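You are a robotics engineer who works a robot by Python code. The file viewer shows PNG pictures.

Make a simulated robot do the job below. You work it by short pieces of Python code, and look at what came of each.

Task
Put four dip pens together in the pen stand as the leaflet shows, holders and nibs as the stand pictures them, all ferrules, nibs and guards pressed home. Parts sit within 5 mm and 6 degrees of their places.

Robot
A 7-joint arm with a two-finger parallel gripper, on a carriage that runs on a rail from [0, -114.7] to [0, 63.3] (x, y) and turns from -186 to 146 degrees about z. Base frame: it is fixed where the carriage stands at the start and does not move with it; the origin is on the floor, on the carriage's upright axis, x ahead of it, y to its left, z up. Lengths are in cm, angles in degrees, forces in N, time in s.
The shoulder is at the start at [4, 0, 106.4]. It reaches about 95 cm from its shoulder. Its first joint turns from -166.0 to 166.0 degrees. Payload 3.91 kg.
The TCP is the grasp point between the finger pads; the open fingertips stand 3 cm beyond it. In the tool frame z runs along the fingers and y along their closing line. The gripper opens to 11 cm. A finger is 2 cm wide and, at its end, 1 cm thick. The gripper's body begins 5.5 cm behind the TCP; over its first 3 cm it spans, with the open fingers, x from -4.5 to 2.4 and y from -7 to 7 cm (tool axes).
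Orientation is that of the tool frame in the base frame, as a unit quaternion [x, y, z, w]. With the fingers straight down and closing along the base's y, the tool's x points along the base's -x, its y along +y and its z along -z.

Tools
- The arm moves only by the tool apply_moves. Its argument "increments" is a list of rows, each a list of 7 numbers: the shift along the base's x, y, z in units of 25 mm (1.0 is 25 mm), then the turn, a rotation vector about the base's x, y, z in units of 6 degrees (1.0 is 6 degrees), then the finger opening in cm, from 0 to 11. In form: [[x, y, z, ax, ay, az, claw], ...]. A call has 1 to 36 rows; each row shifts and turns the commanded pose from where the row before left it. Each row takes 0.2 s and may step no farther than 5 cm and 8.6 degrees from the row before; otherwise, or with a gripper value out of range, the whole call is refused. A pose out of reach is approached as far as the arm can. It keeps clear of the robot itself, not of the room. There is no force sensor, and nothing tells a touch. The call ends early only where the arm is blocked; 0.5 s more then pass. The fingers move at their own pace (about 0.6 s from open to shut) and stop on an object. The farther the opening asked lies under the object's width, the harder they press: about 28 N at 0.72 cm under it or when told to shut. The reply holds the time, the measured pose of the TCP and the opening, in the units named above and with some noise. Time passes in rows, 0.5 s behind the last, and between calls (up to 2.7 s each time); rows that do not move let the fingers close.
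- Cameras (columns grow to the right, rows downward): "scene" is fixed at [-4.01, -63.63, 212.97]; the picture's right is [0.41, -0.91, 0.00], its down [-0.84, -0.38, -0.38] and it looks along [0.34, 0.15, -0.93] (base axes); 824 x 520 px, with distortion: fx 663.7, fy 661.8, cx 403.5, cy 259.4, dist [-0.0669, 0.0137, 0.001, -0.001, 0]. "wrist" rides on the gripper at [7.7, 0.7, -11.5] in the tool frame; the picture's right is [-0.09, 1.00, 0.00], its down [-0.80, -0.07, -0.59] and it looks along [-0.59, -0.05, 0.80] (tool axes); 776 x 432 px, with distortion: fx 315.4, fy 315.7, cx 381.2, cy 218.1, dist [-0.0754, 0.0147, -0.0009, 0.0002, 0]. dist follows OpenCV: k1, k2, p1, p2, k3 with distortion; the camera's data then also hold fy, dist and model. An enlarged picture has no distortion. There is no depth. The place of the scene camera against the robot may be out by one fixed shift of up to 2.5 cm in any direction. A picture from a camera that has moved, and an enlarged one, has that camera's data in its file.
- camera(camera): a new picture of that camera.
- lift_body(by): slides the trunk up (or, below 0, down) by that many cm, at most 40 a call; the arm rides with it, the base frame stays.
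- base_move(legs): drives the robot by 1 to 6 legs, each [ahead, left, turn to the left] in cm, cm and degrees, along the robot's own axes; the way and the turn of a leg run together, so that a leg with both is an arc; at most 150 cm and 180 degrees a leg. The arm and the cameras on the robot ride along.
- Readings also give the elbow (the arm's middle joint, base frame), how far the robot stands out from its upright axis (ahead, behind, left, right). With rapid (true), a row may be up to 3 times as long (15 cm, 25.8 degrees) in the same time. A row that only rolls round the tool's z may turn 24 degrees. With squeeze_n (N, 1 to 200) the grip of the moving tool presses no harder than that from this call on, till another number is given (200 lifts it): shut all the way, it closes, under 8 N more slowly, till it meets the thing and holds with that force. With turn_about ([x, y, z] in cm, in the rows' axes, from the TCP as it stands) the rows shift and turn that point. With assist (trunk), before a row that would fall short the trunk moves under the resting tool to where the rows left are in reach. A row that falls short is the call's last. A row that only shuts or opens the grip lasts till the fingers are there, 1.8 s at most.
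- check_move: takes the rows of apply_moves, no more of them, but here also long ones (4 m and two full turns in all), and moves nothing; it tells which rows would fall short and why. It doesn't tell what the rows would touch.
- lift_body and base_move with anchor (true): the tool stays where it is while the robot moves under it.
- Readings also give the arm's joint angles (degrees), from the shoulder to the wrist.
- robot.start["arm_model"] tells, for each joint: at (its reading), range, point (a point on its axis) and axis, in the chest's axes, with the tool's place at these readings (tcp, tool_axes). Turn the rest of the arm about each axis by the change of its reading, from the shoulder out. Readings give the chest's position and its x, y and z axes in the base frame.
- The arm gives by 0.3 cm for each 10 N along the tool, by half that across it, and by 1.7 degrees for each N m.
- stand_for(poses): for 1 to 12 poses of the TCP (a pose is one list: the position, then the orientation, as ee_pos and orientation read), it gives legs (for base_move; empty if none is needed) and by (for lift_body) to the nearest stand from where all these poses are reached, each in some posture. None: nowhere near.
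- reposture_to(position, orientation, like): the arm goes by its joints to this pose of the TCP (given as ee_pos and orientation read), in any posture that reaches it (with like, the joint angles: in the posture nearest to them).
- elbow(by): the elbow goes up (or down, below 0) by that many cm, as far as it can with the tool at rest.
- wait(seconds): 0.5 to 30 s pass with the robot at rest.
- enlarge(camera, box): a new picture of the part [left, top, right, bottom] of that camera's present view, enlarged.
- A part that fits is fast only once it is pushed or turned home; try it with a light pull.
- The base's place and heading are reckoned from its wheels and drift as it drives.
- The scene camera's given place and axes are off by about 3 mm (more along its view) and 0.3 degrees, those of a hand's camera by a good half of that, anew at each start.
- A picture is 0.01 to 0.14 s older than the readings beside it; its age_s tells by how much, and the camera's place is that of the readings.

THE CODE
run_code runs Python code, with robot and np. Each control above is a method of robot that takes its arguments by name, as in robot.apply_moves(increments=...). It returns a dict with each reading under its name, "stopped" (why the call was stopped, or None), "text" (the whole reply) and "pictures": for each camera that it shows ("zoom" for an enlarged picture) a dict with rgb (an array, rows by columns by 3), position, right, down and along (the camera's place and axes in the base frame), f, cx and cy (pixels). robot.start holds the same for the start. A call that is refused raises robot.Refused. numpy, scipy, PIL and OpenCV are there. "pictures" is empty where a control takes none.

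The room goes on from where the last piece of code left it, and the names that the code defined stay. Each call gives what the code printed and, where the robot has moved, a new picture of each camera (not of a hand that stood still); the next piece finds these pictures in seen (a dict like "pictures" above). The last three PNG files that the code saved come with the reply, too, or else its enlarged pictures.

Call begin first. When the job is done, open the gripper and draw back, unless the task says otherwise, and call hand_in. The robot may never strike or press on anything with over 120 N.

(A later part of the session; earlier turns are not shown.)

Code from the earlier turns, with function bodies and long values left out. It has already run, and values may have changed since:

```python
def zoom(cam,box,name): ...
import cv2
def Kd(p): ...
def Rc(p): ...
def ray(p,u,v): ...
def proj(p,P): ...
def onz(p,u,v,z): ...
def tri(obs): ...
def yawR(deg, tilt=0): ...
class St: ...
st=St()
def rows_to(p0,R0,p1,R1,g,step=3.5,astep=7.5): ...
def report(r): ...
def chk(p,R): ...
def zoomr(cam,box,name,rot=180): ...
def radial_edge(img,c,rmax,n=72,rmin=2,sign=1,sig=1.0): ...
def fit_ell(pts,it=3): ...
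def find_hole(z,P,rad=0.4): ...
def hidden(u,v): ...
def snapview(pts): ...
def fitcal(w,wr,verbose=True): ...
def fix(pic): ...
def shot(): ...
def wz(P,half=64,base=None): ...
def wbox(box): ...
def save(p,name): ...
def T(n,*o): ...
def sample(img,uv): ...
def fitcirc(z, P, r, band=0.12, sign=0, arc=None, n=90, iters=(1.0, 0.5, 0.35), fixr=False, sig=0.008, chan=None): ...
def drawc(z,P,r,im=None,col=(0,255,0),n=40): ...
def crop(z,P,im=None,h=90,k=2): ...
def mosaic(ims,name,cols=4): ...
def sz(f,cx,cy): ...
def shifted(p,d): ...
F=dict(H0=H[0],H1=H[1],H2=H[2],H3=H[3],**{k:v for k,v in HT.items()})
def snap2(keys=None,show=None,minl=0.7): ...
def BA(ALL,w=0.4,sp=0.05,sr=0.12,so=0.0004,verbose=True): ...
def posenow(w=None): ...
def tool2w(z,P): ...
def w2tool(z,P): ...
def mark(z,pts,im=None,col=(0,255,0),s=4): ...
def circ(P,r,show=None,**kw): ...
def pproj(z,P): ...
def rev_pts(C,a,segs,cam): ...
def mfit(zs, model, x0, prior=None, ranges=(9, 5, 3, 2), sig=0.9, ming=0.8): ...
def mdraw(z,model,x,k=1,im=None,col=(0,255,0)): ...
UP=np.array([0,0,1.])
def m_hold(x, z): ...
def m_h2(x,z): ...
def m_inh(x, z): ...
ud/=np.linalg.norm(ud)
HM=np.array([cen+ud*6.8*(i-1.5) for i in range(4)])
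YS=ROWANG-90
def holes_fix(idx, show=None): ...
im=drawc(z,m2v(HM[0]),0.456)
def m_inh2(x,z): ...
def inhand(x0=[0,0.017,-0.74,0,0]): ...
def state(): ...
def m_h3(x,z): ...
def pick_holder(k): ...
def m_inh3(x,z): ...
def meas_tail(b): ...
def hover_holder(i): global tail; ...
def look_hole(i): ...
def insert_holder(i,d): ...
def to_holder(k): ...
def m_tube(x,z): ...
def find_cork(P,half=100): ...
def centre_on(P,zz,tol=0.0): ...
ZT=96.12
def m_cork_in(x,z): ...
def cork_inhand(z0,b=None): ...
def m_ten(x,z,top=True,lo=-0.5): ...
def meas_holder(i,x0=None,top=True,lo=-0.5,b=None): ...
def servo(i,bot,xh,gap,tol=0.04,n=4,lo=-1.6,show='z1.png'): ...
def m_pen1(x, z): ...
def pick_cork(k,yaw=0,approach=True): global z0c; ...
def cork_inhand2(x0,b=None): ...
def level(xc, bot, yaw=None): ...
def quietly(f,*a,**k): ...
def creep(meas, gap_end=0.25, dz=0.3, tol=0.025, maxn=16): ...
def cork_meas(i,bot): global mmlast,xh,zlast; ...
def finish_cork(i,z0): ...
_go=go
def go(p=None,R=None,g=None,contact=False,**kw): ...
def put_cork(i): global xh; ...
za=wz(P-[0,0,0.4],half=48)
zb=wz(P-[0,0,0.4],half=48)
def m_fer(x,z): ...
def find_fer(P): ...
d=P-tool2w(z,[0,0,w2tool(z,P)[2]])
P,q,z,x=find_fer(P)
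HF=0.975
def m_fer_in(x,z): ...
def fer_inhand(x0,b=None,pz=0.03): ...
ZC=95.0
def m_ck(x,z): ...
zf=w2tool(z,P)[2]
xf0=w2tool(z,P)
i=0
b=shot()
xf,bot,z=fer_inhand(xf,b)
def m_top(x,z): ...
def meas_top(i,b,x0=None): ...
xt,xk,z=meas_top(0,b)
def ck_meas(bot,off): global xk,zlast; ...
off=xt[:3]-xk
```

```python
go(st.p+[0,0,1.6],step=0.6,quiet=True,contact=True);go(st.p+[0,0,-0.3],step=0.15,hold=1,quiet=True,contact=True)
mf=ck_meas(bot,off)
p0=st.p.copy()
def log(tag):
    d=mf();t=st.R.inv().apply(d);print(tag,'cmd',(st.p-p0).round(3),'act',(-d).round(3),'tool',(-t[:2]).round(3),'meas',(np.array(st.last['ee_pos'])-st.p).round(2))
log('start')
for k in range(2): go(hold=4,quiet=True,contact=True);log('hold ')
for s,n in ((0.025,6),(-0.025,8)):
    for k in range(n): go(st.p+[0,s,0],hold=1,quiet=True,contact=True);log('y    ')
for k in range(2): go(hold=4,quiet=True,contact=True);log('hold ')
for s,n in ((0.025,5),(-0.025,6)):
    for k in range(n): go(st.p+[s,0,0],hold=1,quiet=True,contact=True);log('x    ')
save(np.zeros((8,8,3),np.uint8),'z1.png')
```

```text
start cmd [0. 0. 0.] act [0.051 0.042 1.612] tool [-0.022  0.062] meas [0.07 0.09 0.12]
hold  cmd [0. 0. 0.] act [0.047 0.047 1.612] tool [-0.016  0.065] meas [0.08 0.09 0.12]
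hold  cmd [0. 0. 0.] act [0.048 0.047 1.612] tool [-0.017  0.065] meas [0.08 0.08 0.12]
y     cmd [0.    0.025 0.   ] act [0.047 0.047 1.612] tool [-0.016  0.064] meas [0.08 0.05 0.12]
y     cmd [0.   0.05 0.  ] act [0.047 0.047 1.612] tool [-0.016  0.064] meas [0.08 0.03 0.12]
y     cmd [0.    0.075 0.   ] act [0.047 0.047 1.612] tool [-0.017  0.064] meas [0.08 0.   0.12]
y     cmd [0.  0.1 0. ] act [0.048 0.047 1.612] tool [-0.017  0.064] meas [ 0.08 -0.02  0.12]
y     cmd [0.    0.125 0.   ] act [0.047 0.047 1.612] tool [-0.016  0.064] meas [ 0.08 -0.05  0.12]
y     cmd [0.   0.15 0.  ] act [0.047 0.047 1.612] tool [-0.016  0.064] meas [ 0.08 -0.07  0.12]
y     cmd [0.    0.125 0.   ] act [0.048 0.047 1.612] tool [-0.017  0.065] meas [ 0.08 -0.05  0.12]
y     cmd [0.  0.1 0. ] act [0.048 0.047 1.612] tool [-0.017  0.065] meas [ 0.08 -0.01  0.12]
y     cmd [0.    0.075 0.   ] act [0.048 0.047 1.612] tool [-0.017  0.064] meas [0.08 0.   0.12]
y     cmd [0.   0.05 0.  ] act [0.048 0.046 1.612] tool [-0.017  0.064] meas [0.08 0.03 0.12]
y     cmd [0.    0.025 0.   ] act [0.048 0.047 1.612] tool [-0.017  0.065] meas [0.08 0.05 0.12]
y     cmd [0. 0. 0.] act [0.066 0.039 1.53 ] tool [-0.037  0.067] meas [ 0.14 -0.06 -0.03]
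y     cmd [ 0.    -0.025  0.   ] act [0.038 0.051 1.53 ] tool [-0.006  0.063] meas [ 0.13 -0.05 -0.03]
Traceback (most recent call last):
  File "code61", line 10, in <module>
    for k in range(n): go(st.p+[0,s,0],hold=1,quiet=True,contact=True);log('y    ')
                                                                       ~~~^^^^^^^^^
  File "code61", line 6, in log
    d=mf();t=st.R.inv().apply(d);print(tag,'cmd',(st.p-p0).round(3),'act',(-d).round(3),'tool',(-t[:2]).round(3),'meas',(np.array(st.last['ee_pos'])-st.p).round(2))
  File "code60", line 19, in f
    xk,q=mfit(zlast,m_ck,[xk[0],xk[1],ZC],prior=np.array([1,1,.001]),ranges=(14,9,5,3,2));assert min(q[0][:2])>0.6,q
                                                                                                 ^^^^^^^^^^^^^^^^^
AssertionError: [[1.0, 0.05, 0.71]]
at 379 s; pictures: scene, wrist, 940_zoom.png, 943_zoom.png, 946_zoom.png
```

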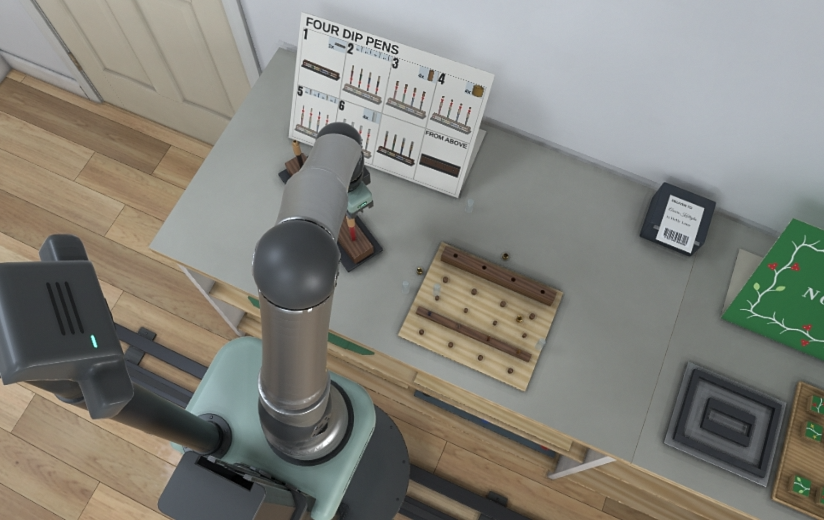

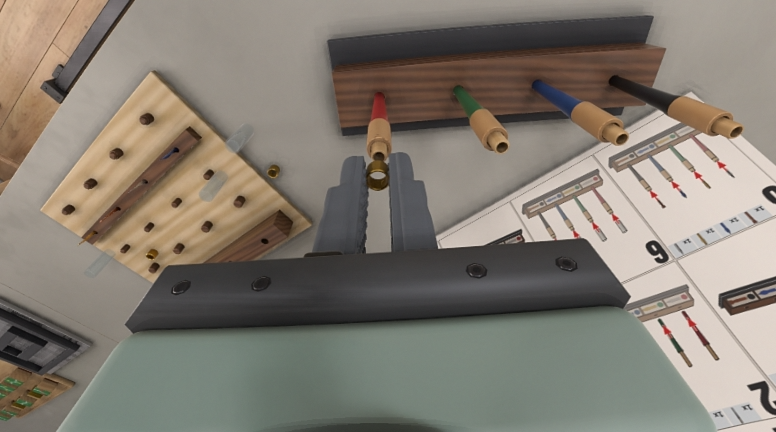

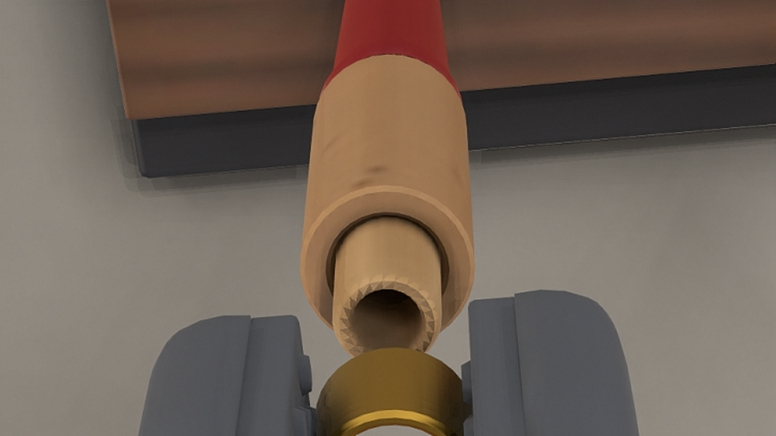

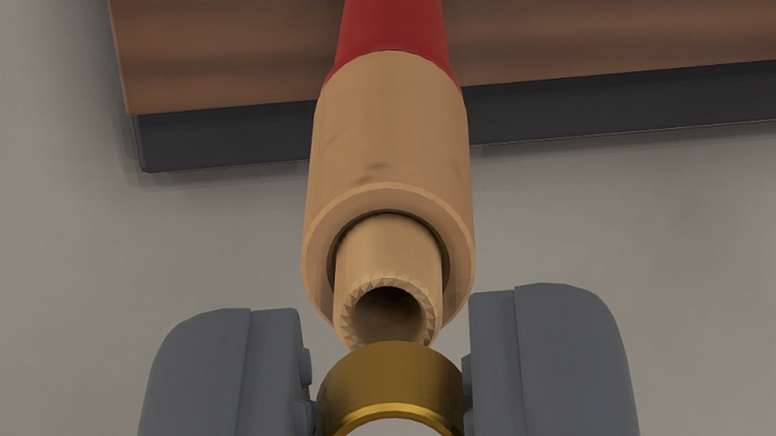

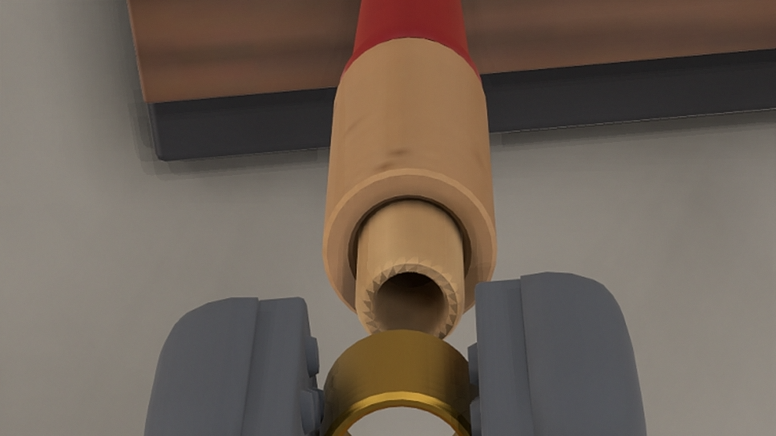

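```python
def fit_multi(z,model,x0,prior,good,ranges=(14,9,5,3,2),dd=0.13):
    best=None;fw=z['tR'].apply([-1,0,0])[:2];sd=np.array([-fw[1],fw[0]])
    for a,c in [(0,0),(1,0),(-1,0),(0,1),(0,-1),(2,0),(-2,0),(1,1),(-1,-1),(1,-1),(-1,1)]:
        x1=np.array(x0,float);x1[:2]+=dd*(a*fw+c*sd)
        x,q=mfit(z,model,x1,prior=prior,ranges=ranges)
        if best is None or np.mean(q[0])>best[0]: best=(np.mean(q[0]),x,q)
        if best[0]>good: break
    return best[1],best[2][0]
def ck_meas(bot,off):
    def f():
        global xk,zlast
        b=shot();zlast=wz(xk-[0,0,0.8],half=56,base=b)
        xk,q=fit_multi(zlast,m_ck,[xk[0],xk[1],ZC],np.array([1,1,.001]),0.8);assert min(q[:2])>0.6,q
        return xk+off-tool2w(b,bot)
    return f
mf=ck_meas(bot,off)
def runup(p,side=(0,0.6,0.7),drop=0.3):
    p=np.array(p,float)
    _go(p+side+[0,0,drop],step=0.6,quiet=True);_go(p+[0,0,drop],step=0.2,quiet=True);_go(p,step=0.15,hold=1,quiet=True)
pt=p0+[0,0,-0.5]
for t in [(0,0),(0,0),(0,-0.03),(0,-0.06),(0,-0.09),(-0.03,-0.06),(-0.06,-0.06),(0,0)]:
    runup(pt+[*t,0]);d=mf();print(t,'act',(-d).round(3),'act-cmd',(-d[:2]-t).round(3),'meas',(np.array(st.last['ee_pos'])-st.p).round(2))
save(np.zeros((8,8,3),np.uint8),'z1.png')
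```

```text
(0, 0) act [ 0.059 -0.053  1.008] act-cmd [ 0.059 -0.053] meas [ 0.14 -0.04 -0.07]
(0, 0) act [ 0.039 -0.016  1.041] act-cmd [ 0.039 -0.016] meas [-0.01 -0.03 -0.01]
(0, -0.03) act [ 0.027 -0.061  1.008] act-cmd [ 0.027 -0.031] meas [ 0.1  -0.   -0.07]
(0, -0.06) act [ 0.01  -0.098  1.101] act-cmd [ 0.01  -0.038] meas [-0.04  0.07  0.1 ]
(0, -0.09) act [ 0.013 -0.097  0.991] act-cmd [ 0.013 -0.007] meas [-0.1  -0.05 -0.1 ]
(-0.03, -0.06) act [-0.005 -0.039  0.997] act-cmd [0.025 0.021] meas [-0.04  0.04 -0.09]
(-0.06, -0.06) act [-0.004 -0.106  1.025] act-cmd [ 0.056 -0.046] meas [-0.07 -0.04 -0.04]
(0, 0) act [0.048 0.033 1.079] act-cmd [0.048 0.033] meas [0.01 0.03 0.06]
at 402 s; pictures: scene, wrist, z1.png
```

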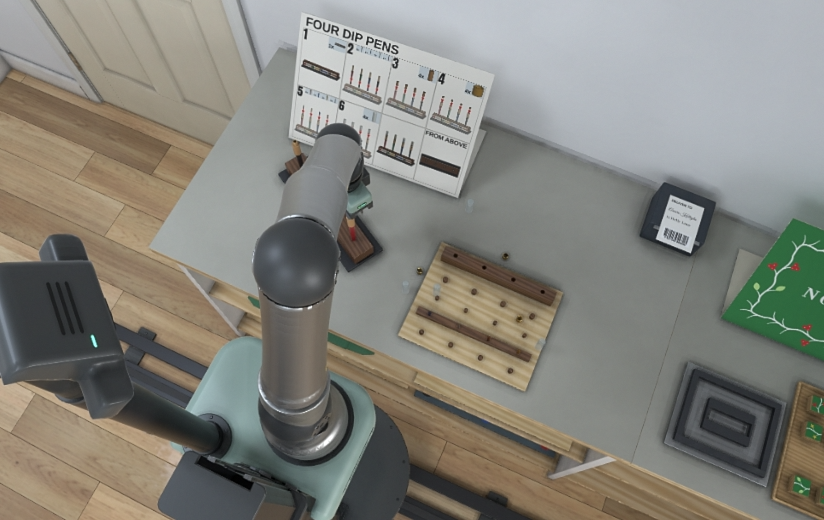

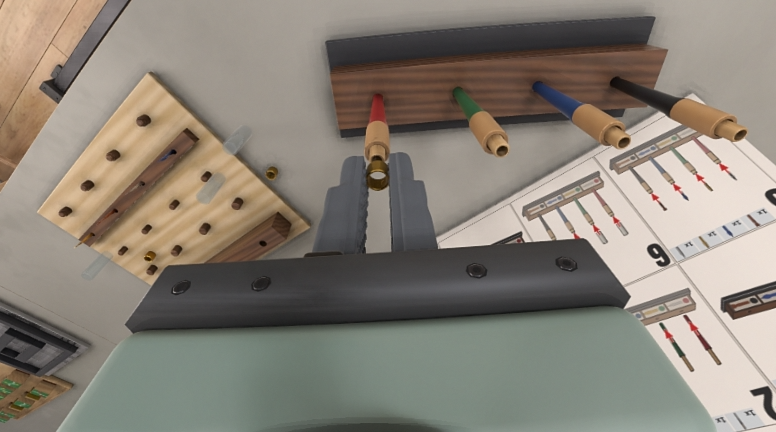

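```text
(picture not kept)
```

```python
def lineup(mf,tol=0.025,gap=0.5,maxn=14,T=None):
    d=mf();T=[st.p+d] if T is None else T;Z=[st.p[2]+d[2]]
    for k in range(maxn):
        c=np.mean(T[-6:],0);z0=np.mean(Z[-8:])
        runup([c[0],c[1],z0+gap]);d=mf();Z.append(st.p[2]+d[2])
        if k==0 and len(T)==1: T=[]
        T.append(st.p+d);print('  try',k,d.round(3),end='')
        if np.hypot(*d[:2])<tol*1.2:
            z0=np.mean(Z[-8:]);_go([st.p[0],st.p[1],z0+0.2],step=0.15,hold=1,quiet=True)
            d2=mf();Z.append(st.p[2]+d2[2]);print('  then',d2.round(3),end='')
            if np.hypot(*(0.4*d[:2]+0.6*d2[:2]))<tol: print(' ok');return np.mean(Z[-8:])
        print()
    raise RuntimeError('not lined up')
z0=lineup(mf,T=[pt+[-0.035,0.017,0]]*3)
save(zlast,'z1.png')
go([st.p[0],st.p[1],z0-0.3],step=0.12,hold=1,contact=True)
b=shot();xf2,bot2,z=fer_inhand(xf,b);save(z,'z2.png');print(mf())
```

```text
try 0 [ 0.024 -0.028 -0.472]
  try 1 [ 0.073 -0.07  -0.506]
  try 2 [ 0.002 -0.019 -0.516]  then [-0.017 -0.013 -0.17 ] ok
t 413.0 pos [41.76, -31.89, 98.97] err [-0.07  0.11 -0.02] aerr [-0.01 -0.02 -0.13] w 1.09 stop None
 ferrule in hand [0.006 0.016 2.179 0.    0.   ] [[1.0, 1.0, 0.9, 0.08]] bottom [0.005 0.015 3.184]
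[-0.006  0.015  0.332]
at 413 s; pictures: scene, wrist, z1.png, z2.png
```

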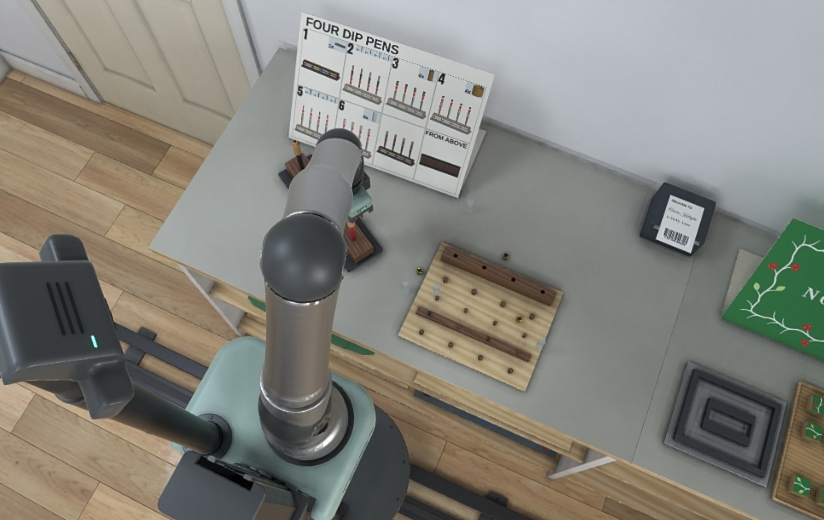

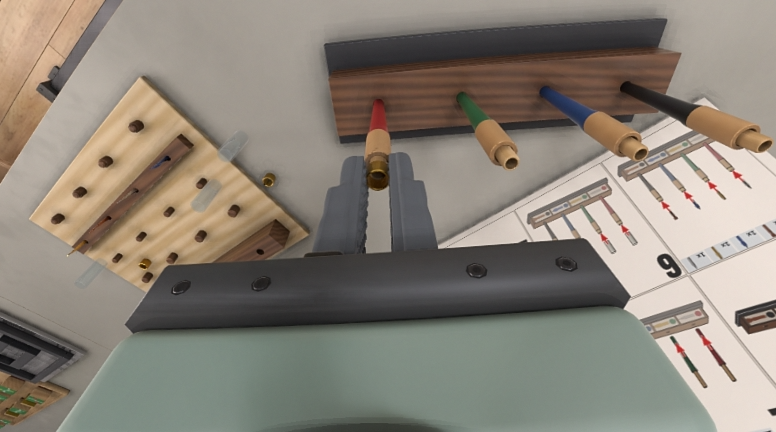

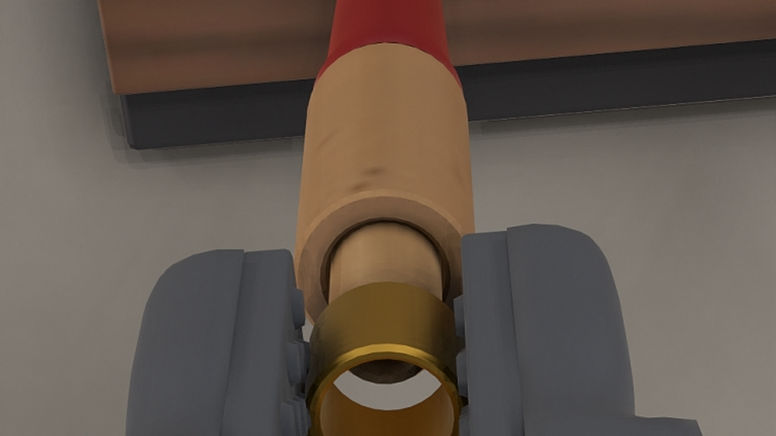

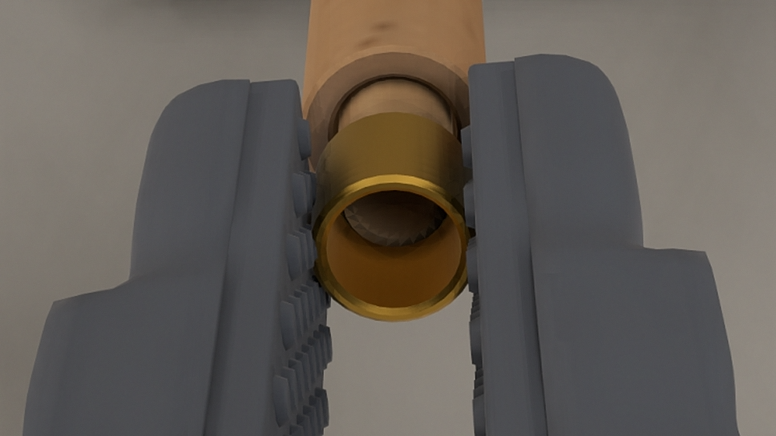

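```python
def hole_height(b=None,idx=range(4)):
    # true camera height minus assumed, from the holes' pitch
    b=b or shot();O=[]
    for i in idx:
        u,v=proj(b,HM[i])[0]
        if v>232 or u<40 or u>736: continue
        z=wz(HM[i],half=48,base=b)
        f=fitcirc(z,HM[i],0.462,sign=1,band=0.2,arc=(100,260),fixr=True,n=50,iters=(1,.5,.25))
        if f['inl']>0.7: O.append((6.8*i,(f['P']-HM[i])@ud))
    O=np.array(O)
    if len(O)<2: return np.nan
    k=np.polyfit(O[:,0],O[:,1],1)[0]
    return b['tp'][2]-k*(b['position'][2]-84.3)
ims=[]
def presslog():
    b=shot();h=hole_height(b);z=wz(tool2w(b,[0,0,3.0]),half=48,base=b)
    ims.append(crop(z,tool2w(b,[0,0,3.0]),None,160,1.2))
    print('cmd depth %.2f  meas lag %.2f  seen lag %.2f  w %.2f'%(z0-st.p[2],st.last['ee_pos'][2]-st.p[2],h-st.p[2],st.last['gripper_width']))
presslog()
for dep in (0.55,0.8,1.05,1.3,1.55):
    go([st.p[0],st.p[1],z0-dep],step=0.1,hold=1,contact=True,quiet=True,squeeze_n=200);presslog()
mosaic(ims,'z1.png',3)
```

```text
cmd depth 0.30  meas lag -0.02  seen lag 0.04  w 1.09
cmd depth 0.55  meas lag 0.01  seen lag 0.06  w 1.09
cmd depth 0.80  meas lag 0.08  seen lag 0.07  w 1.09
cmd depth 1.05  meas lag 0.17  seen lag 0.06  w 1.09
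cmd depth 1.30  meas lag 0.08  seen lag 0.13  w 1.09
cmd depth 1.55  meas lag 0.37  seen lag 0.39  w 1.09
at 418 s; pictures: scene, wrist, z1.png
```

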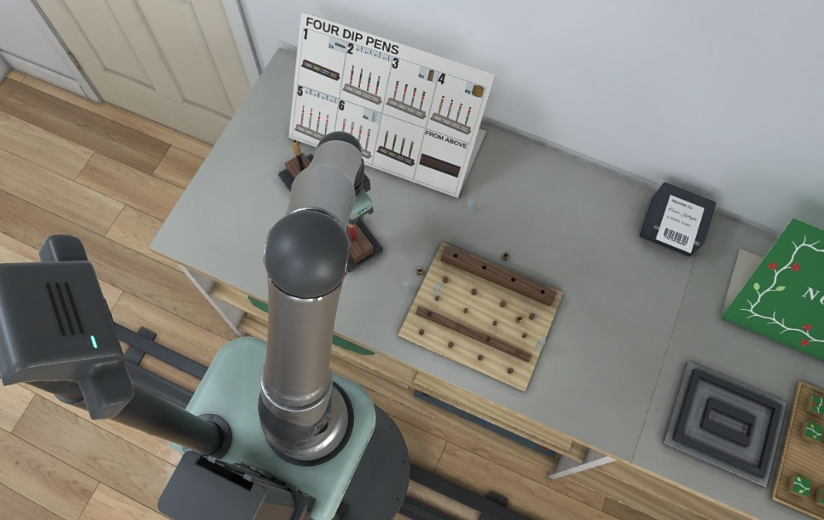

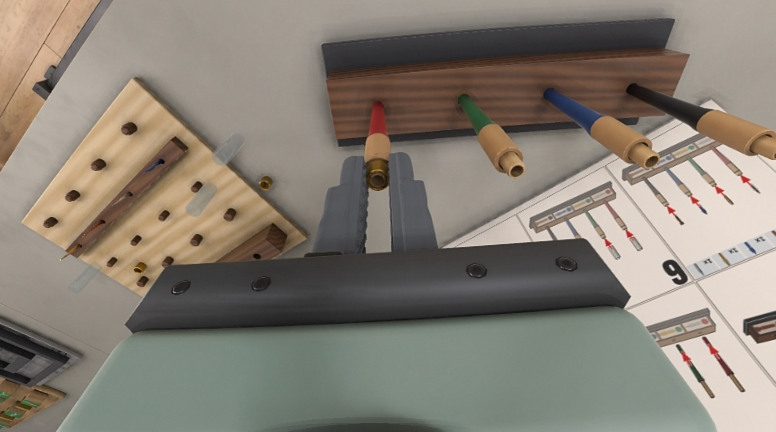

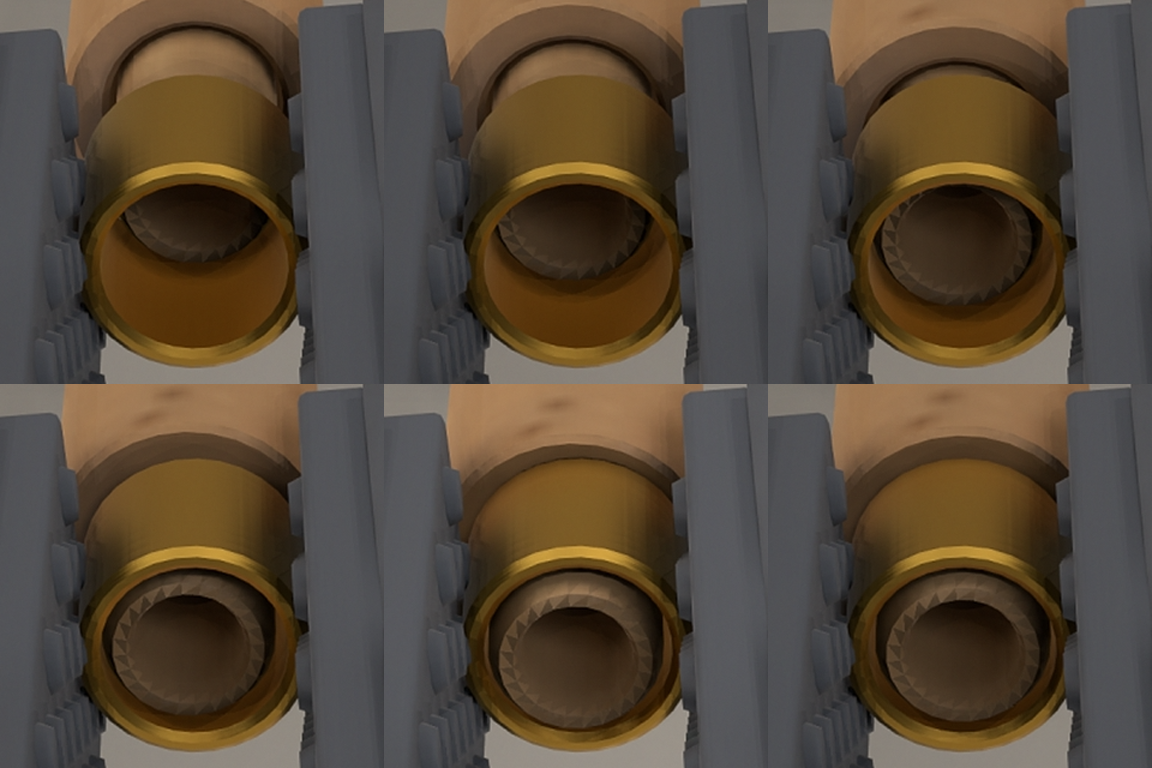

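```python
ims=[]
for dep in (1.85,1.2):
    go([st.p[0],st.p[1],z0-dep],step=0.1,hold=2,contact=True,quiet=True);presslog()
save(wz(HM[0]+[0,0,7],half=100),'z2.png')
go([st.p[0],st.p[1],z0-0.6],step=0.1,hold=2,contact=True,quiet=True);presslog()
save(wz(HM[0]+[0,0,7],half=100),'z3.png')
mosaic(ims,'z1.png',3)
```

```text
cmd depth 1.85  meas lag 0.58  seen lag 0.62  w 1.09
cmd depth 1.20  meas lag -0.03  seen lag 0.00  w 1.09
cmd depth 0.60  meas lag 0.11  seen lag 0.05  w 1.09
at 422 s; pictures: scene, wrist, z2.png, z3.png, z1.png
```

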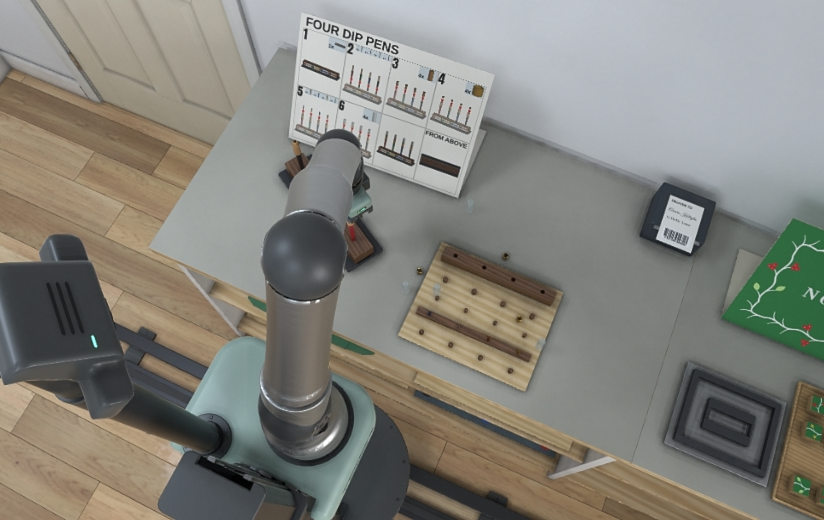

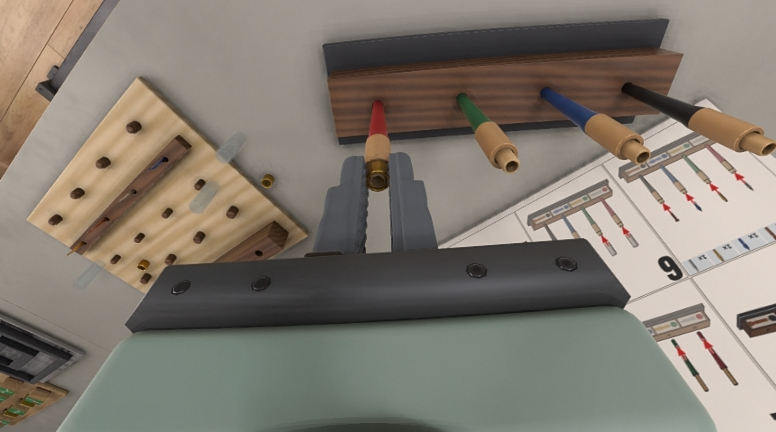

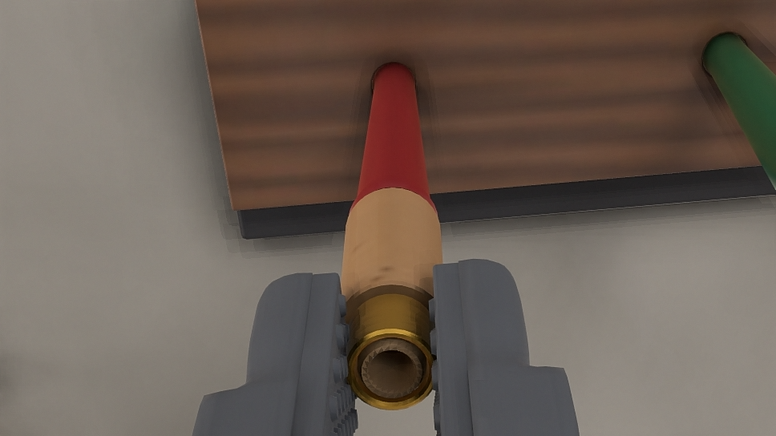

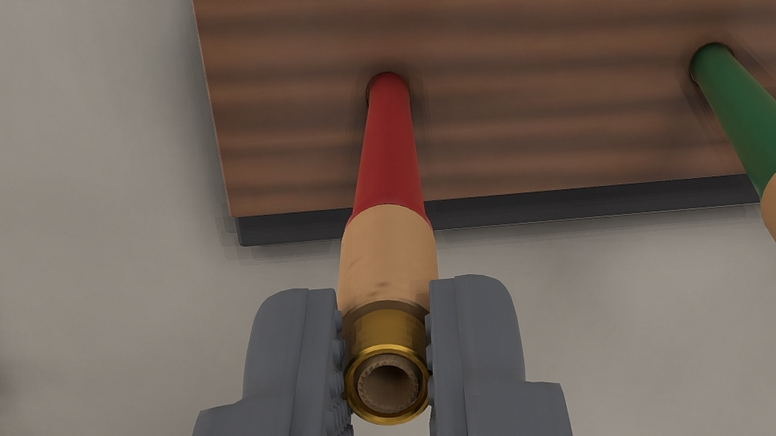

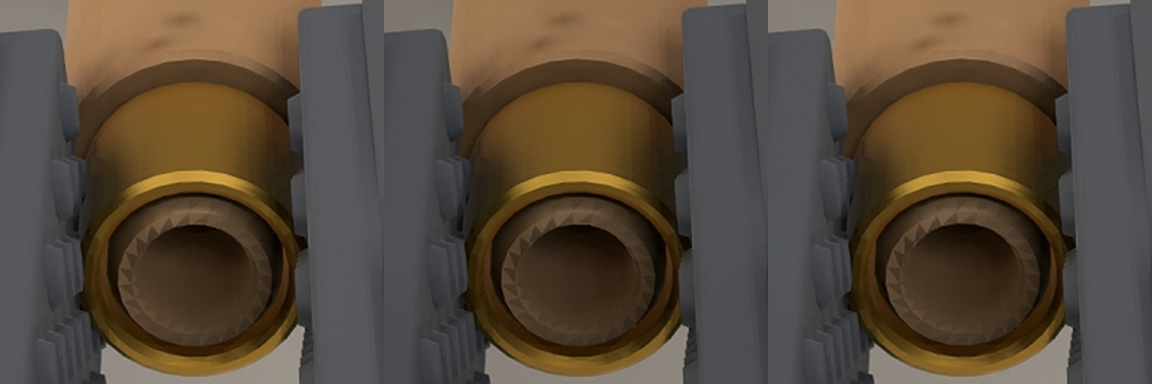

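```python
def release(g1,g2,up=4.0):
    go(g=g1,hold=2,quiet=True,contact=True);go(g=g2,hold=1,quiet=True)
    go(st.p+[0,0,up],step=1.0,hold=3,quiet=True)
go([st.p[0],st.p[1],z0-1.33],step=0.1,hold=1,contact=True);release(1.8,3)
save(wz(HM[0]+[0,0,8],half=80),'z1.png')
def pick_fer(k,yaw=0,gopen=3):
    global xf
    P=F[k]
    go([st.p[0],st.p[1],103],g=gopen,quiet=True)
    go([P[0],P[1],103],yawR(yaw),quiet=True)
    go([P[0],P[1],P[2]+9.2],hold=2,quiet=True)
    for zz in (P[2]+4.6,P[2]+2.26,None):
        P1,q,z,x=find_fer(P);assert q[0]>0.7 and np.mean(q)>0.7 and np.linalg.norm(P1-P)<0.6
        P=P1;d=P-tool2w(z,[0,0,w2tool(z,P)[2]])
        if zz: go([st.p[0]+d[0],st.p[1]+d[1],zz],step=0.6,hold=3)
        else: assert np.hypot(*d[:2])<0.25
    t=w2tool(z,P)
    go(g=1.7,hold=1,quiet=True);go(g=0,hold=6,squeeze_n=25)
    assert 1.0<st.last['gripper_width']<1.3
    go(st.p+[0,0,2],step=1,quiet=True);go([st.p[0],st.p[1],103],hold=1,quiet=True)
    xf,bot,z=fer_inhand([t[0],0.015,t[2]-0.05,0,0],pz=0.08)
def line_fer(i):
    global xf,bot,xk,off,mf,z0
    go([HM[i][0],HM[i][1],103],yawR(YS),quiet=True)
    go([HM[i][0],HM[i][1],102.3],step=0.25,hold=1)
    b=shot();xf,bot,z=fer_inhand(xf,b)
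    assert abs(xf[3])<0.03 and abs(xf[4])<0.02
    xt,xk,z=meas_top(i,b);save(mdraw(z,m_ck,xk,1,im=mdraw(z,m_top,xt,1),col=(255,0,255)),'z2.png')
    off=xt[:3]-xk;assert np.hypot(*off[:2])<0.08
    mf=ck_meas(bot,off);z0=lineup(mf)
    go([st.p[0],st.p[1],z0-0.3],step=0.12,hold=1,contact=True)
    b=shot();xf2,bot2,z=fer_inhand(xf,b);save(z,'z3.png');print(mf(),'seen lag',hole_height(b)-st.p[2])
pick_fer('f3');line_fer(1)
```

```text
t 424.4 pos [41.84, -31.89, 98.12] err [0.01 0.11 0.16] aerr [ 0.07 -0.16 -0.02] w 1.09 stop None
ferrule [ 53.13  -62.517  80.834   0.484   0.596   0.932] [[0.56, 0.75, 0.95, 1.0]] tool [0.066 0.043 9.204]
Traceback (most recent call last):
  File "code66", line 34, in <module>
    pick_fer('f3');line_fer(1)
    ~~~~~~~~^^^^^^
  File "code66", line 14, in pick_fer
    P1,q,z,x=find_fer(P);assert q[0]>0.7 and np.mean(q)>0.7 and np.linalg.norm(P1-P)<0.6
                                ^^^^^^^^^^^^^^^^^^^^^^^^^^^^^^^^^^^^^^^^^^^^^^^^^^^^^^^^
AssertionError
at 432 s; pictures: scene, wrist, z1.png
```

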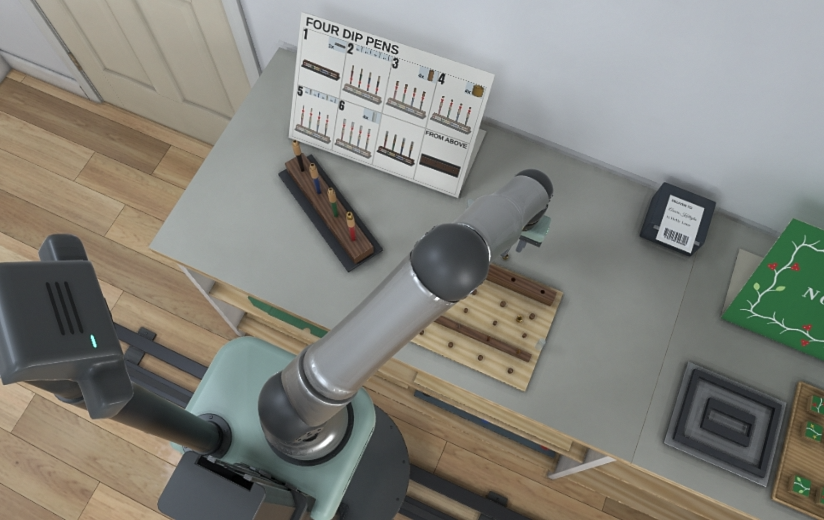

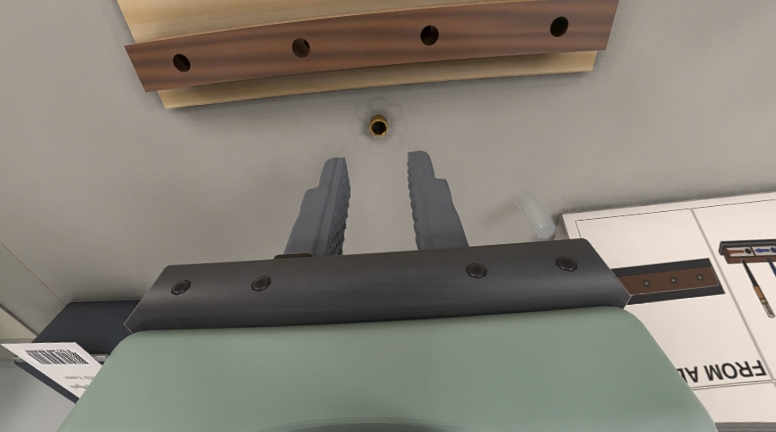

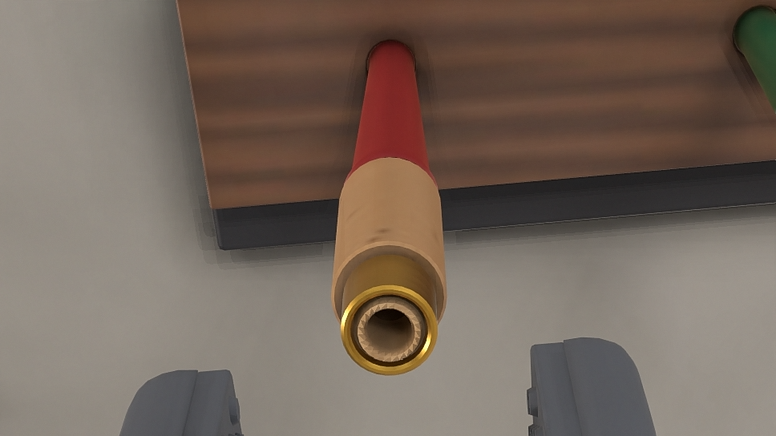

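```python
def find_fer(P):
    b=shot();z=wz(P-[0,0,0.4],half=56,base=b);best=None
    for d in [(0,0),(.2,0),(-.2,0),(0,.2),(0,-.2)]:
        f=fitcirc(z,P+[*d,0],0.48,sign=1,band=0.16,n=60,iters=(1,.6,.3))
        x,q=mfit(z,m_fer,[*f['P'],0.48,0.6,0.975],prior=np.array([1,1,.001,.003,.003,.02]),ranges=(7,4,3,2))
        if best is None or sum(q[0])>best[0]: best=(sum(q[0]),x,q)
        if best[0]>3.2: break
    _,x,q=best;print('ferrule',x,q,'tool',w2tool(z,x[:3]));return x[:3],q[0],z,x
def pick_fer(k,yaw=0,gopen=3,approach=True):
    global xf
    P=F[k]
    if approach:
        go([st.p[0],st.p[1],103],g=gopen,quiet=True)
        go([P[0],P[1],103],yawR(yaw),quiet=True)
        go([P[0],P[1],P[2]+9.2],hold=2,quiet=True)
    for zz in (P[2]+4.6,P[2]+2.26,None):
        P1,q,z,x=find_fer(P);assert np.mean(q)>0.62 and np.linalg.norm(P1-P)<0.6
        P=P1;d=P-tool2w(z,[0,0,w2tool(z,P)[2]])
        if zz: go([st.p[0]+d[0],st.p[1]+d[1],zz],step=0.6,hold=3)
        else: assert np.hypot(*d[:2])<0.25
    t=w2tool(z,P)
    go(g=1.7,hold=1,quiet=True);go(g=0,hold=6,squeeze_n=25)
    assert 1.0<st.last['gripper_width']<1.3
    go(st.p+[0,0,2],step=1,quiet=True);go([st.p[0],st.p[1],103],hold=1,quiet=True)
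    xf,bot,z=fer_inhand([t[0],0.015,t[2]-0.05,0,0],pz=0.08)
pick_fer('f3',approach=False);line_fer(1)
```

```text
ferrule [ 53.134 -62.517  80.834   0.486   0.597   0.947] [[0.78, 0.75, 0.95, 0.83]] tool [0.062 0.043 9.204]
t 434.2 pos [53.25, -62.56, 85.38] err [ 0.12 -0.02 -0.05] aerr [ 0.   -0.01  0.2 ] w 2.99 stop None
ferrule [ 53.13  -62.548  80.834   0.478   0.598   0.967] [[0.78, 0.9, 0.9, 0.92]] tool [0.071 0.004 4.568]
t 435.7 pos [53.0, -62.53, 83.03] err [-0.07  0.01 -0.06] aerr [ 0.   -0.01  0.18] w 2.99 stop None
ferrule [ 53.024 -62.527  80.834   0.478   0.598   0.966] [[0.81, 1.0, 1.0, 1.0]] tool [0.004 0.007 2.222]
t 438.5 pos [52.99, -62.53, 83.04] err [-0.07  0.01 -0.04] aerr [ 0.   -0.01  0.16] w 1.03 stop None
 ferrule in hand [-0.024  0.016  2.224 -0.001  0.   ] [[0.97, 1.0, 0.95, 1.0]] bottom [-0.024  0.015  3.229]
t 444.6 pos [45.29, -26.05, 102.35] err [-0.    0.06  0.05] aerr [ 0.06  0.21 -0.05] w 1.03 stop None
 ferrule in hand [-0.029  0.016  2.229 -0.001  0.001] [[0.97, 1.0, 0.95, 1.0]] bottom [-0.028  0.015  3.234]
 top [ 45.22  -26.109  96.12    0.396] [[0.77, 1.0, 1.0]] cork [ 45.188 -26.142  95.   ] [[1.0, 1.0, 1.0]] off [0.033 0.033 1.12 ]
  try 0 [-0.014  0.04  -0.52 ]
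  try 1 [-0.002 -0.022 -0.548]  then [-0.012 -0.016 -0.147] ok
t 452.9 pos [45.28, -25.99, 99.13] err [0.1  0.11 0.11] aerr [ 0.05  0.2  -0.04] w 1.03 stop None
 ferrule in hand [-0.028  0.016  2.228  0.     0.002] [[1.0, 0.93, 0.9, 0.92]] bottom [-0.029  0.014  3.233]
[-0.045 -0.001  0.275] seen lag 0.08823013786383171
at 453 s; pictures: scene, wrist, z2.png, z3.png
```

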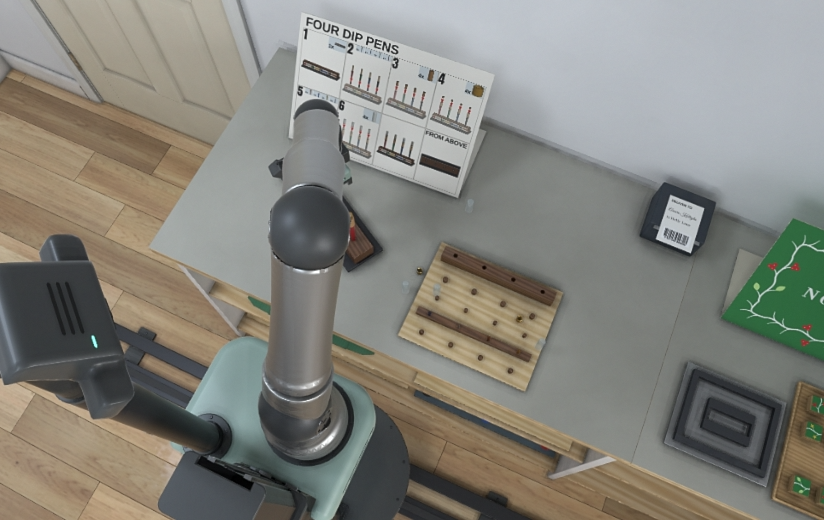

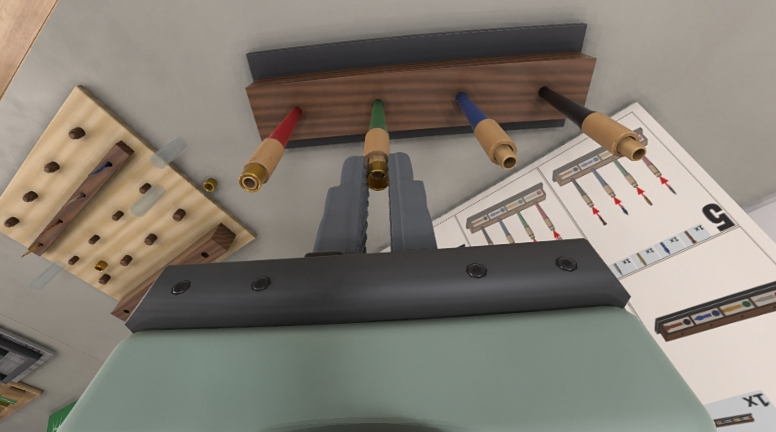

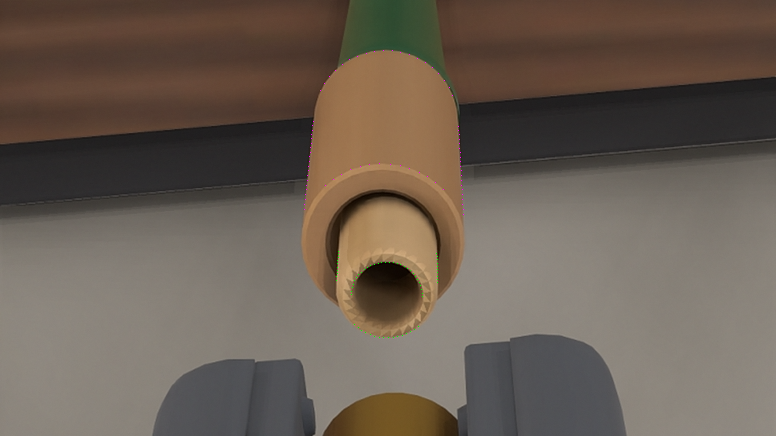

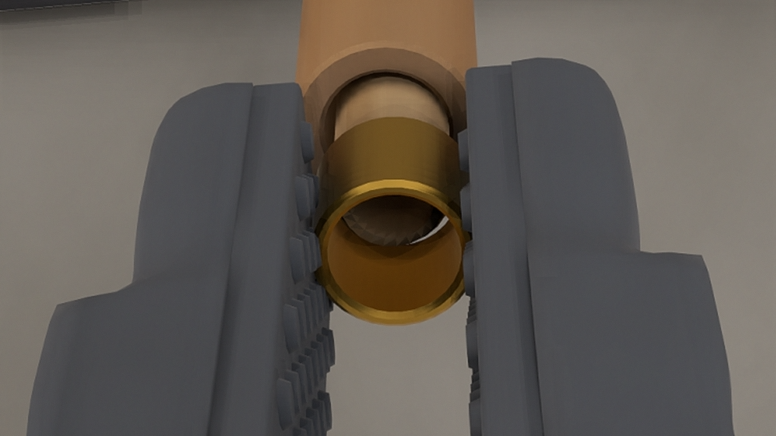

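```python
def press_fer(i):
    global ims
    ims=[]
    go([st.p[0],st.p[1],z0-0.65],step=0.1,hold=1,contact=True,quiet=True,squeeze_n=200);presslog()
    assert st.last['ee_pos'][2]-st.p[2]<0.3
    for dep in (1.2,1.75):
        go([st.p[0],st.p[1],z0-dep],step=0.1,hold=2,contact=True,quiet=True);presslog()
    go([st.p[0],st.p[1],z0-0.65],step=0.12,hold=2,contact=True,quiet=True);presslog()
    mosaic(ims,'z1.png',4)
    go([st.p[0],st.p[1],z0-1.33],step=0.1,hold=1,contact=True);release(1.8,3)
    save(wz(HM[i]+[0,0,8],half=80),'z2.png')
press_fer(1)
```

```text
cmd depth 0.65  meas lag -0.07  seen lag 0.05  w 1.03
cmd depth 1.20  meas lag 0.14  seen lag 0.07  w 1.03
cmd depth 1.75  meas lag 0.64  seen lag 0.55  w 1.03
cmd depth 0.65  meas lag 0.04  seen lag 0.10  w 1.03
t 461.6 pos [45.28, -26.01, 98.2] err [0.1  0.09 0.21] aerr [ 0.13  0.05 -0.04] w 1.03 stop None
at 465 s; pictures: scene, wrist, z1.png, z2.png
```

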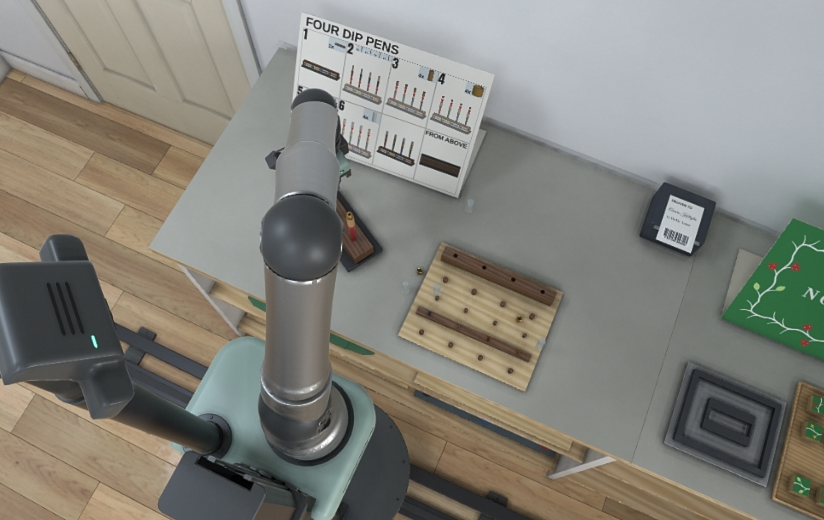

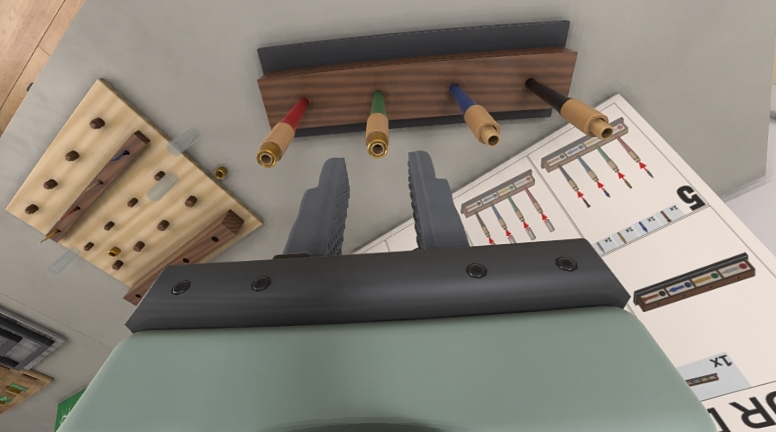

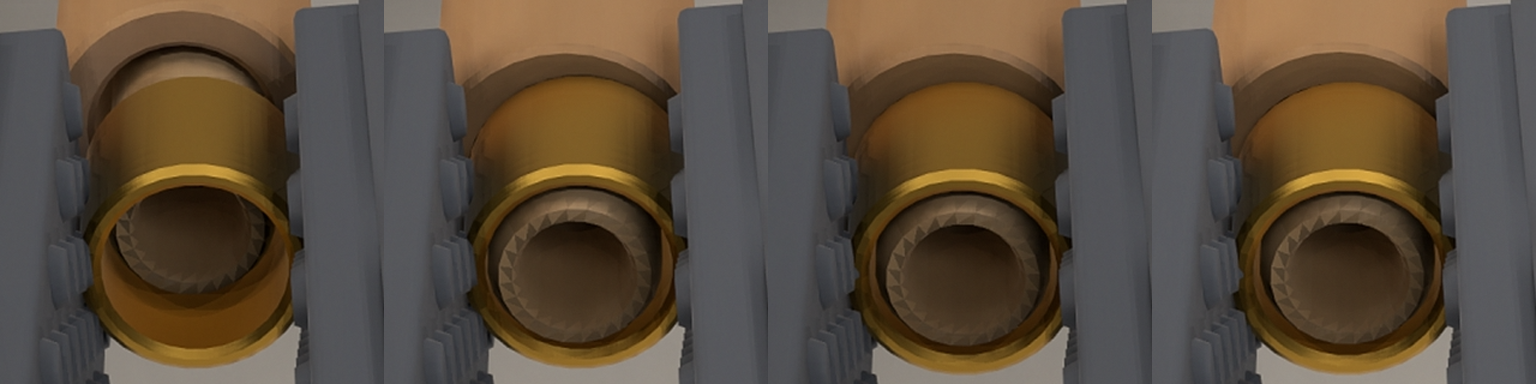

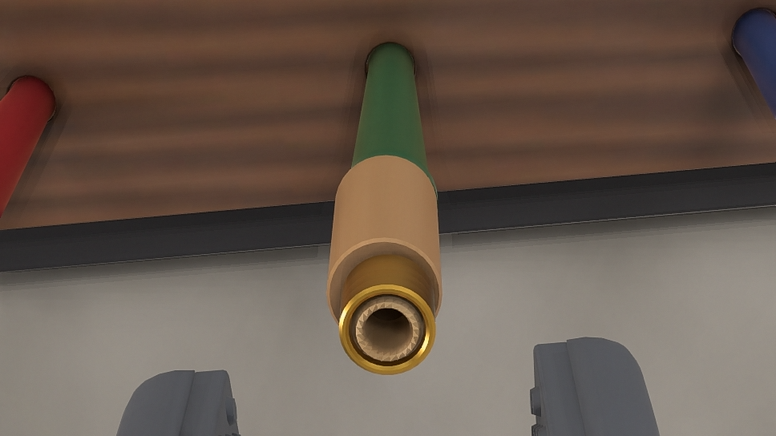

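```python
def footprint(z,P,zz,g,yaw=None,im=None,col=(0,255,0)):
    R=z['cR'] if yaw is None else yawR(yaw);im=z['rgb'].copy() if im is None else im
    for s in (-1,1):
        c=np.array([[-1,s*g/2,0],[1,s*g/2,0],[1,s*(g/2+1.1),0],[-1,s*(g/2+1.1),0]])
        uv=proj(z,np.array([P[0],P[1],zz])+R.apply(c));cv2.polylines(im,[np.round(uv).astype(np.int32)],True,col,1)
    return im
P=F['f1']
go([st.p[0],st.p[1],103],g=2.6,quiet=True)
chk([P[0],P[1],103],yawR(90))
go([P[0],P[1],103],yawR(90),quiet=True)
go([P[0],P[1],P[2]+9.2],hold=2)
P1,q,z,x=find_fer(P)
z=wz(P,half=110);save(footprint(z,P1,80.65,2.6),'z1.png')
```

```text
every row is in reach
t 470.9 pos [42.33, -47.19, 90.07] err [-0.01 -0.04 -0.02] aerr [ 0.22  0.23 -0.16] w 2.64 stop None
ferrule [ 42.3   -47.127  80.89    0.48    0.597   0.973] [[0.81, 0.05, 0.85, 1.0]] tool [-0.022  0.011  9.188]
at 471 s; pictures: scene, wrist, z1.png
```

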